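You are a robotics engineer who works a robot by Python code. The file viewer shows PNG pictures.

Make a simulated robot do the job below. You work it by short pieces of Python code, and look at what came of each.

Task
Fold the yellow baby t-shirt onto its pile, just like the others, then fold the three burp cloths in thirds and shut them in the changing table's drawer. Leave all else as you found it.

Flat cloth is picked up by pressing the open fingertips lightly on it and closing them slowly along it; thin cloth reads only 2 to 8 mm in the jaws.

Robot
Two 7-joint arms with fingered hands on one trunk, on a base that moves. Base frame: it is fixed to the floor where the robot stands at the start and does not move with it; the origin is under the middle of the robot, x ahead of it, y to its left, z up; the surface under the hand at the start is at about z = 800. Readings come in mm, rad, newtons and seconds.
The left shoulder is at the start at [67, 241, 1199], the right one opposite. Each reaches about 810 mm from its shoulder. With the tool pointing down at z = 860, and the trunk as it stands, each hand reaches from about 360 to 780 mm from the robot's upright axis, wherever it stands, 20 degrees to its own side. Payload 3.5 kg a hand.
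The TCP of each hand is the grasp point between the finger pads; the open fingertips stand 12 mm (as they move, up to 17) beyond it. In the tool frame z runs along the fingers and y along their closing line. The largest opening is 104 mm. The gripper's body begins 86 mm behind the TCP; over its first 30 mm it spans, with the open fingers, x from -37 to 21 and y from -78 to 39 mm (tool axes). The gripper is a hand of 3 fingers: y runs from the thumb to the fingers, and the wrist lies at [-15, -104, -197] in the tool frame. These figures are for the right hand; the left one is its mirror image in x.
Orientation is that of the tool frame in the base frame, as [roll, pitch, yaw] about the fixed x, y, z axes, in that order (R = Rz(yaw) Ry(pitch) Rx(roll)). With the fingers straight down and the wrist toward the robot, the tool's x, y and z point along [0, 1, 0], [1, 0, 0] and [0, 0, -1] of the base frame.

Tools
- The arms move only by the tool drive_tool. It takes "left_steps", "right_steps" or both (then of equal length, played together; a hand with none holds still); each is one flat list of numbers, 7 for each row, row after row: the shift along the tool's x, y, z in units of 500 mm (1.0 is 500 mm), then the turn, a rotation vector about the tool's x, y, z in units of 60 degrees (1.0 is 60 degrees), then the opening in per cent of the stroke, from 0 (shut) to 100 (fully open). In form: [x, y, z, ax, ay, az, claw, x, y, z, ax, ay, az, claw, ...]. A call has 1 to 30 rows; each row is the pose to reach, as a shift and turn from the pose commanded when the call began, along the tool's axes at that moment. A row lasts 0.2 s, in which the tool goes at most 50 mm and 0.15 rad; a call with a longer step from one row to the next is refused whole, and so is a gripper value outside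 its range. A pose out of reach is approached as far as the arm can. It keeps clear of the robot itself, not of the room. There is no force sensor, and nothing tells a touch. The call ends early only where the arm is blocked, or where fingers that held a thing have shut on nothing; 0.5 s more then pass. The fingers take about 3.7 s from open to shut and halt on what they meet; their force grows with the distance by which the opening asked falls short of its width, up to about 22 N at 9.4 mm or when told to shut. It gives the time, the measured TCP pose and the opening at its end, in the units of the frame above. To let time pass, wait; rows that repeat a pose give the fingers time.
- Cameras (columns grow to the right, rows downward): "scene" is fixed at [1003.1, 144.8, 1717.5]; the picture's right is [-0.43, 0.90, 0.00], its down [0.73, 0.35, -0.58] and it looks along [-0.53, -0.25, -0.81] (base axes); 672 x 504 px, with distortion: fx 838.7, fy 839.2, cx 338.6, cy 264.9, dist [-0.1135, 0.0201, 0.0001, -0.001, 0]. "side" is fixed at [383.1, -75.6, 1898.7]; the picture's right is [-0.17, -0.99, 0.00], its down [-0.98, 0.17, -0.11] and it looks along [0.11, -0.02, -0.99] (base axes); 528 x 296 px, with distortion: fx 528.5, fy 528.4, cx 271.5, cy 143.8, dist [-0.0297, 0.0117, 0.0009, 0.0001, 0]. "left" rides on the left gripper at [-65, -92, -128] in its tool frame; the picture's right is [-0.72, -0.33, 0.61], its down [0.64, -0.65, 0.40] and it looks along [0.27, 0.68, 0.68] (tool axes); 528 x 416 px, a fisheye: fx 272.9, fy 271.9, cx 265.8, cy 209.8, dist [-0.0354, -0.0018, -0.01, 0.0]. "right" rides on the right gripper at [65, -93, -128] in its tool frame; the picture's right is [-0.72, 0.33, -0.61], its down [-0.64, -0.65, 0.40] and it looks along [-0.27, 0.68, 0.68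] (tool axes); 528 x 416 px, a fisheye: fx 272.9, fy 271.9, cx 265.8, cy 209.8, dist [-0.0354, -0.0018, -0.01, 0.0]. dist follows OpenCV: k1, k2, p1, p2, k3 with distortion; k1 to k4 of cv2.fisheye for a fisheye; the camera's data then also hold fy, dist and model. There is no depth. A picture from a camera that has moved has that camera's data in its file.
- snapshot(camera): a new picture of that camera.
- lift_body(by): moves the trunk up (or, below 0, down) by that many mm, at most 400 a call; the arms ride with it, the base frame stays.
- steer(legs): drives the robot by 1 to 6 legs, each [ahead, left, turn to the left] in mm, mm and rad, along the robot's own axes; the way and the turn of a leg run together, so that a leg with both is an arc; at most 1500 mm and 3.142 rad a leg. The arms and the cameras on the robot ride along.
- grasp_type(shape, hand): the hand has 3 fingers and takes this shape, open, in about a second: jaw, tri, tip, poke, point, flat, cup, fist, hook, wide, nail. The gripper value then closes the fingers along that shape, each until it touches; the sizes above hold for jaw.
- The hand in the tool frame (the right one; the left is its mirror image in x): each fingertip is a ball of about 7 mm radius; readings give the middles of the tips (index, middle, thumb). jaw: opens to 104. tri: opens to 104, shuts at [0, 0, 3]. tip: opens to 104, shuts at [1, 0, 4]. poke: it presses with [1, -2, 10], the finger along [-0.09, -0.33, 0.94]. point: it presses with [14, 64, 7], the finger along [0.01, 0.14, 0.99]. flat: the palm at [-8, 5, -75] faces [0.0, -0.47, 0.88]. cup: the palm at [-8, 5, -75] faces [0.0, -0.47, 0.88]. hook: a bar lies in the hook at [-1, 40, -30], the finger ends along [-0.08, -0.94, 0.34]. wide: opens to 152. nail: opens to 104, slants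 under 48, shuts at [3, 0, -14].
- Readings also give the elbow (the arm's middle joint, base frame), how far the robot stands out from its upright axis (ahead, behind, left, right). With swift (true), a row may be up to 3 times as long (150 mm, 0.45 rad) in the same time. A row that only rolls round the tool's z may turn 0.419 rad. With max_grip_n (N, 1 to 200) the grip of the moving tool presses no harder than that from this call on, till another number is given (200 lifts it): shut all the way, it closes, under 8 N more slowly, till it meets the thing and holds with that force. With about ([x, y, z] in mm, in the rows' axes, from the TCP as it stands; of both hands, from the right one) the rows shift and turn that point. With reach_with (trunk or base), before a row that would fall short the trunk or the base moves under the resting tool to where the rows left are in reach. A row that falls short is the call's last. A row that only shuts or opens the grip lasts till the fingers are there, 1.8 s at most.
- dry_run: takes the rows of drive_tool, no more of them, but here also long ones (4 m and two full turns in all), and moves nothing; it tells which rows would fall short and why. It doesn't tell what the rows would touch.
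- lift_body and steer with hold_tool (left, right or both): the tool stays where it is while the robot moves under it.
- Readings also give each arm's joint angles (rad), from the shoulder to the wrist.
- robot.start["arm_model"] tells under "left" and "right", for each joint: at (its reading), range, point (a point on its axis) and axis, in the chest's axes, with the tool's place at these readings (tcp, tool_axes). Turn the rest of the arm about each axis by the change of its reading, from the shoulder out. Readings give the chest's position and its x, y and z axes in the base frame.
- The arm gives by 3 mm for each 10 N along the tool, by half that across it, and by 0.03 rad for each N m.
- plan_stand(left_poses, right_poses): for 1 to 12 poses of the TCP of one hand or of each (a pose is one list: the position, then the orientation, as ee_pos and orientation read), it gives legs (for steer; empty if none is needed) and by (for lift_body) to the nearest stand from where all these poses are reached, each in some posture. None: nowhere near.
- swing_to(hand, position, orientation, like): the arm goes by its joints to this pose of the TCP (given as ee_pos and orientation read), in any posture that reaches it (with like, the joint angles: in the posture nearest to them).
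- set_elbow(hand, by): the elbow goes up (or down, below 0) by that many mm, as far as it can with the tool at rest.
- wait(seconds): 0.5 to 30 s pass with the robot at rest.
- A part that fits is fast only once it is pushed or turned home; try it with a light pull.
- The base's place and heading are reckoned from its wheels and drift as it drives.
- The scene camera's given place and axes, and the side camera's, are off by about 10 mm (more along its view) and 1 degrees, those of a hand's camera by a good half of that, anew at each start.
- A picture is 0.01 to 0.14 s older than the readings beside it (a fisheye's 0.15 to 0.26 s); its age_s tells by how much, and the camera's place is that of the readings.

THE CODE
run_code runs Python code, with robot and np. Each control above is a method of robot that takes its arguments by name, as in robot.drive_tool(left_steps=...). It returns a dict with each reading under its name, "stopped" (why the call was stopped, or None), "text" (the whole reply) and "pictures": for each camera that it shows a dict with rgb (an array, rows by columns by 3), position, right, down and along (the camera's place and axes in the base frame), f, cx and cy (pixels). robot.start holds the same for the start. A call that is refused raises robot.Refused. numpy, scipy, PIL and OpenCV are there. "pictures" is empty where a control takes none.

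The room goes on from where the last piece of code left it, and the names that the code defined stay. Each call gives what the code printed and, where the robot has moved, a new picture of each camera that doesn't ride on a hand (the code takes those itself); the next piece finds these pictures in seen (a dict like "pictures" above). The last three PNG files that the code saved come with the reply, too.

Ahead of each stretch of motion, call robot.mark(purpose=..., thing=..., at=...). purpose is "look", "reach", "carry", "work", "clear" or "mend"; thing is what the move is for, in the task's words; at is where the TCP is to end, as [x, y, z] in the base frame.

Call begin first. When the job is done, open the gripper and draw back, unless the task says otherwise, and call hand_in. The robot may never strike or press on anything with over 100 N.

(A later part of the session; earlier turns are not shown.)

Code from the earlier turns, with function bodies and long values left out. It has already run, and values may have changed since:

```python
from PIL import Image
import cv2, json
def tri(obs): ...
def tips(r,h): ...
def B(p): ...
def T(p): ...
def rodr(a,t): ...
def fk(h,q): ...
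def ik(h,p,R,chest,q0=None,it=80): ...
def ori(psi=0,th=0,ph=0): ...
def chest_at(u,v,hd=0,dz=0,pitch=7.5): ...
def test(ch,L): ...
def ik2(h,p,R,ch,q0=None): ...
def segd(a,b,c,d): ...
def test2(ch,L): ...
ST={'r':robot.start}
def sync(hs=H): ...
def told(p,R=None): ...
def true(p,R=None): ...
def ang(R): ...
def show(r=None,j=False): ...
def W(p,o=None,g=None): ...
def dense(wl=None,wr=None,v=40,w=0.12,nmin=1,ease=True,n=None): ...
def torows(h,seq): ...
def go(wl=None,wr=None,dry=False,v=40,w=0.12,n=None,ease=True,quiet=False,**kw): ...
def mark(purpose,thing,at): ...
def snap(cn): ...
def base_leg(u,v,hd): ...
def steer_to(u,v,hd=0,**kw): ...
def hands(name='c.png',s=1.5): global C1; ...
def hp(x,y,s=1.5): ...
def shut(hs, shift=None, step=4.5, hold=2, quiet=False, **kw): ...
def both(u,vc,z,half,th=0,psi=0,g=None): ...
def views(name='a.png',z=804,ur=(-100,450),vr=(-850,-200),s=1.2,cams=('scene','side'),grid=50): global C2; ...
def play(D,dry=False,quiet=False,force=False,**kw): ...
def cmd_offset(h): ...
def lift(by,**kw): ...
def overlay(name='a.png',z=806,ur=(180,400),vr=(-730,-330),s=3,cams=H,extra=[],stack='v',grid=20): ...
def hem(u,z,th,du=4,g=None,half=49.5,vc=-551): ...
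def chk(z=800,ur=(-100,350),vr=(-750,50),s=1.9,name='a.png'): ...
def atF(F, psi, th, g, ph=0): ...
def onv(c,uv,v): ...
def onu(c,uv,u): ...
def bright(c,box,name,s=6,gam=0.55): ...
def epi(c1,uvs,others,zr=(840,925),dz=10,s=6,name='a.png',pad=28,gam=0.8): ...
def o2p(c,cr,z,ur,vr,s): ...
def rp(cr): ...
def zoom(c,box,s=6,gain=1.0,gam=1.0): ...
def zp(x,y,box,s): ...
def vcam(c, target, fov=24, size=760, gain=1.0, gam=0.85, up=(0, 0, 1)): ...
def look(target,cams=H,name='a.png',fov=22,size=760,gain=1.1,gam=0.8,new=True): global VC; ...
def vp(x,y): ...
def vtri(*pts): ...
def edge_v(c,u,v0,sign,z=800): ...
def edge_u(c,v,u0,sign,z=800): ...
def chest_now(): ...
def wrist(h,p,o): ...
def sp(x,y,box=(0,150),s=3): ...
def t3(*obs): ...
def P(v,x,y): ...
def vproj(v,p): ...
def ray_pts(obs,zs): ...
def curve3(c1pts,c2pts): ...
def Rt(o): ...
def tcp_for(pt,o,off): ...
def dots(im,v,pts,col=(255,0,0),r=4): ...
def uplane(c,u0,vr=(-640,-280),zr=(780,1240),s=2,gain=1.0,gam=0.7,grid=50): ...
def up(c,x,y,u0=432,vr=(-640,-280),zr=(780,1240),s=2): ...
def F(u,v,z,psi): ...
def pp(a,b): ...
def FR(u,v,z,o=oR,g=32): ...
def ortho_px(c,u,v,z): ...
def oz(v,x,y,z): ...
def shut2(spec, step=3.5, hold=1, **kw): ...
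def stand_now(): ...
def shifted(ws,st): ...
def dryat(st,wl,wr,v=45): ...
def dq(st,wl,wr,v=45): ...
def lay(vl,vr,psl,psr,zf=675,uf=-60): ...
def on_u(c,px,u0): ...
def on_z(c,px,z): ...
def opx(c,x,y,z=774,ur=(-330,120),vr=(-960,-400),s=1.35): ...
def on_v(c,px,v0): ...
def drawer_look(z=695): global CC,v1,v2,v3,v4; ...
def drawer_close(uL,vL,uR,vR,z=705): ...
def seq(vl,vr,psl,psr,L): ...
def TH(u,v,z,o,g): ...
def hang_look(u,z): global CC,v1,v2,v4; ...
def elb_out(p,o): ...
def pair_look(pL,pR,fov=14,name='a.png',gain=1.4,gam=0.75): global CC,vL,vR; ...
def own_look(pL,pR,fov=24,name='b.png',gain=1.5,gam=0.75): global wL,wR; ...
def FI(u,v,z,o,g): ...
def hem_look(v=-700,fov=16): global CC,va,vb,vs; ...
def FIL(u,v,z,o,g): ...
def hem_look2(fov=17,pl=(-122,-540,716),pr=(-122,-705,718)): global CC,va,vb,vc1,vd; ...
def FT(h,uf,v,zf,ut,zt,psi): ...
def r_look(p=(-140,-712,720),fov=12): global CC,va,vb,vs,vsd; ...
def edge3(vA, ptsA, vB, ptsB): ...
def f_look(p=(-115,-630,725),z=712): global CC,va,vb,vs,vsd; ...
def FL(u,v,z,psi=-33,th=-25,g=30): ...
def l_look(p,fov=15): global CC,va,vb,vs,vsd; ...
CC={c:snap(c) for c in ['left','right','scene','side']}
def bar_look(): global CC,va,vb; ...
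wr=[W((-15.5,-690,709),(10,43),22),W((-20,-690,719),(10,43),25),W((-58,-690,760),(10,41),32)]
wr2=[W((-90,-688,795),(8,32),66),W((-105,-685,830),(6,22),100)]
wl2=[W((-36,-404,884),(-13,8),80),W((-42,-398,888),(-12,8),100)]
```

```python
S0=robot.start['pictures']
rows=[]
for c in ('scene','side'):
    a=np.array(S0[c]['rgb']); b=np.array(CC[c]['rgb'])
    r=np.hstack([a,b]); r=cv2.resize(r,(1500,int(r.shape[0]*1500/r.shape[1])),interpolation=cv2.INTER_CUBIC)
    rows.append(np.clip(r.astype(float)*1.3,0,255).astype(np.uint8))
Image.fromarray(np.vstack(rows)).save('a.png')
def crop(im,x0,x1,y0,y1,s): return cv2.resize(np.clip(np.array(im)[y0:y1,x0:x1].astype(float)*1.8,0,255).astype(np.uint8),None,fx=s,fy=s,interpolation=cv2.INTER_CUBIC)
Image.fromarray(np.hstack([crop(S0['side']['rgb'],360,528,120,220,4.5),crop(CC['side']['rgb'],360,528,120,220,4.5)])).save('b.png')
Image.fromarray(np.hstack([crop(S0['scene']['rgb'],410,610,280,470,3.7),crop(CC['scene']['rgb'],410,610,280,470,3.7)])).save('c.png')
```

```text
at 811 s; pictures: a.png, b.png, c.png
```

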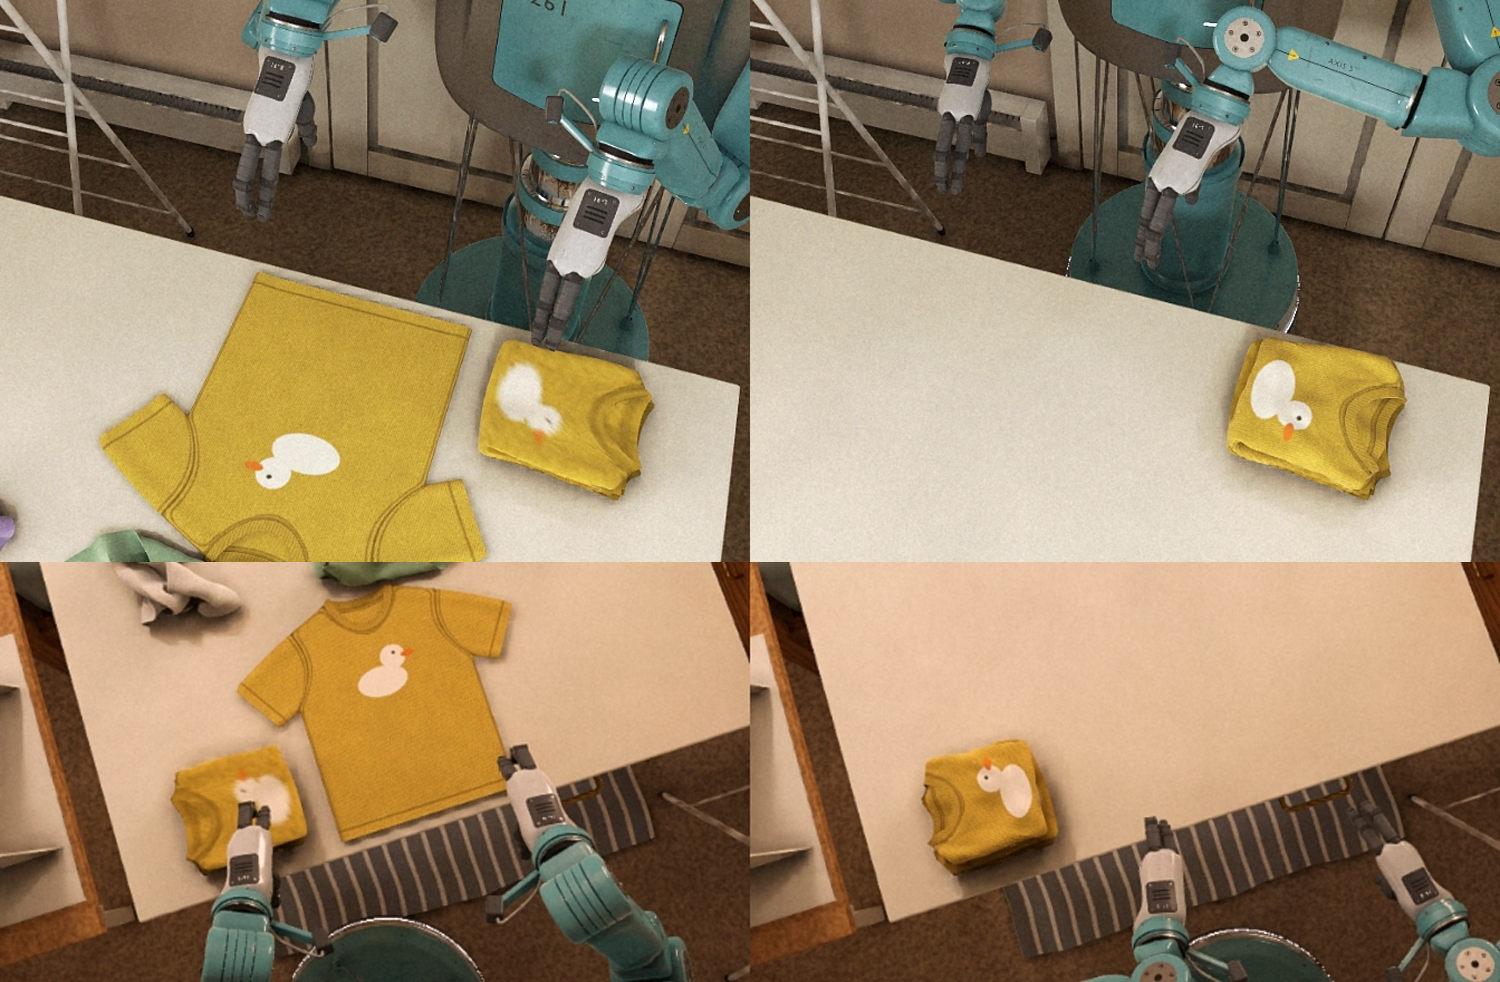

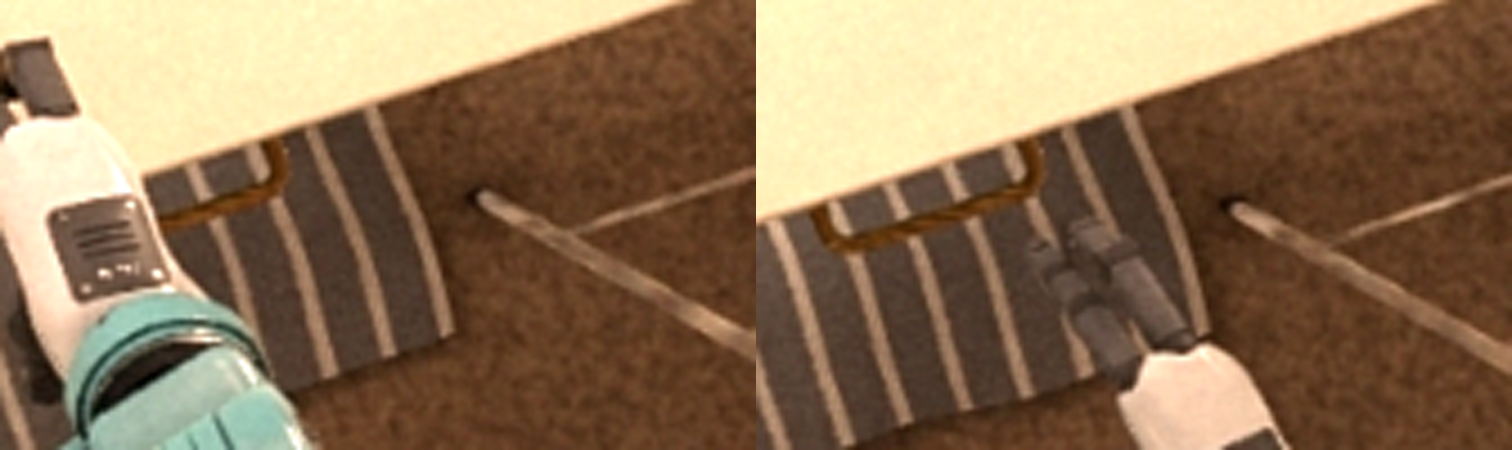

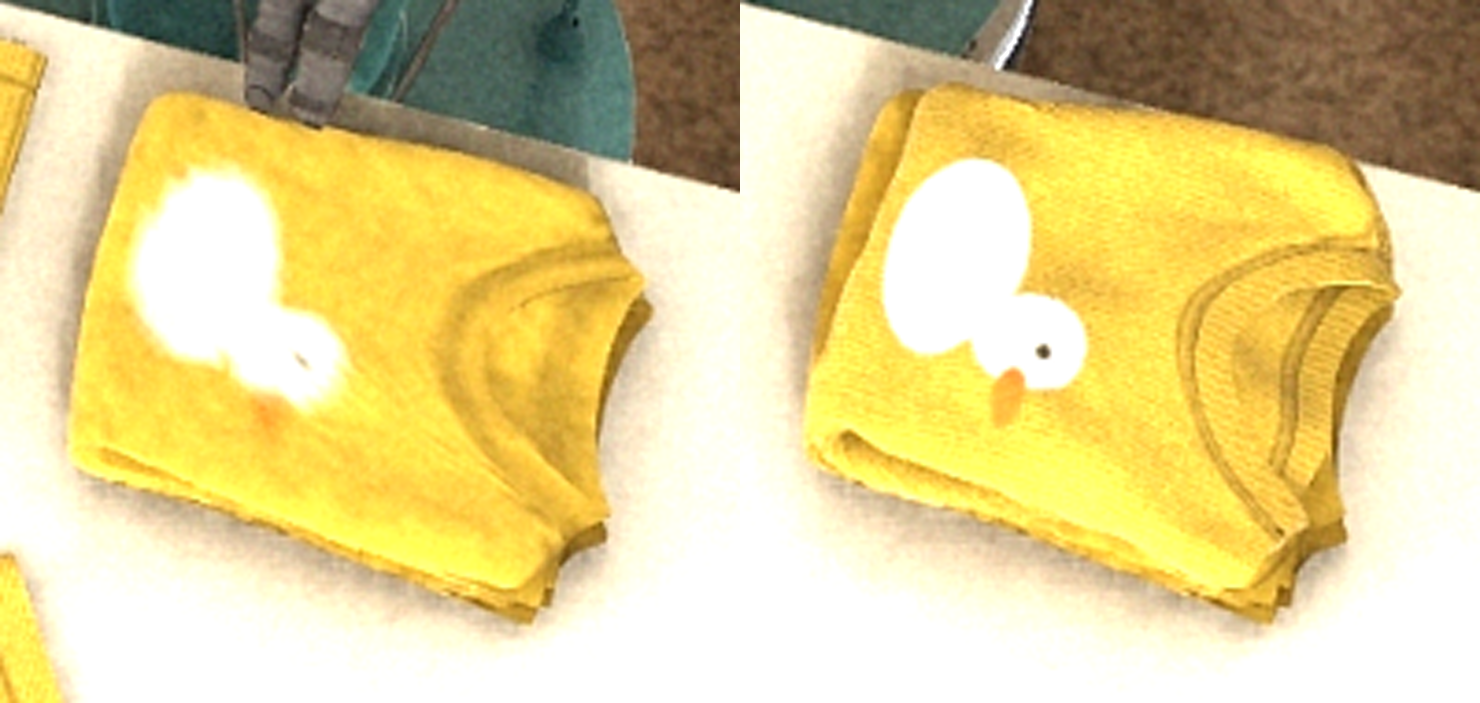

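Request:
hand_in()

```text
Handed in.
```

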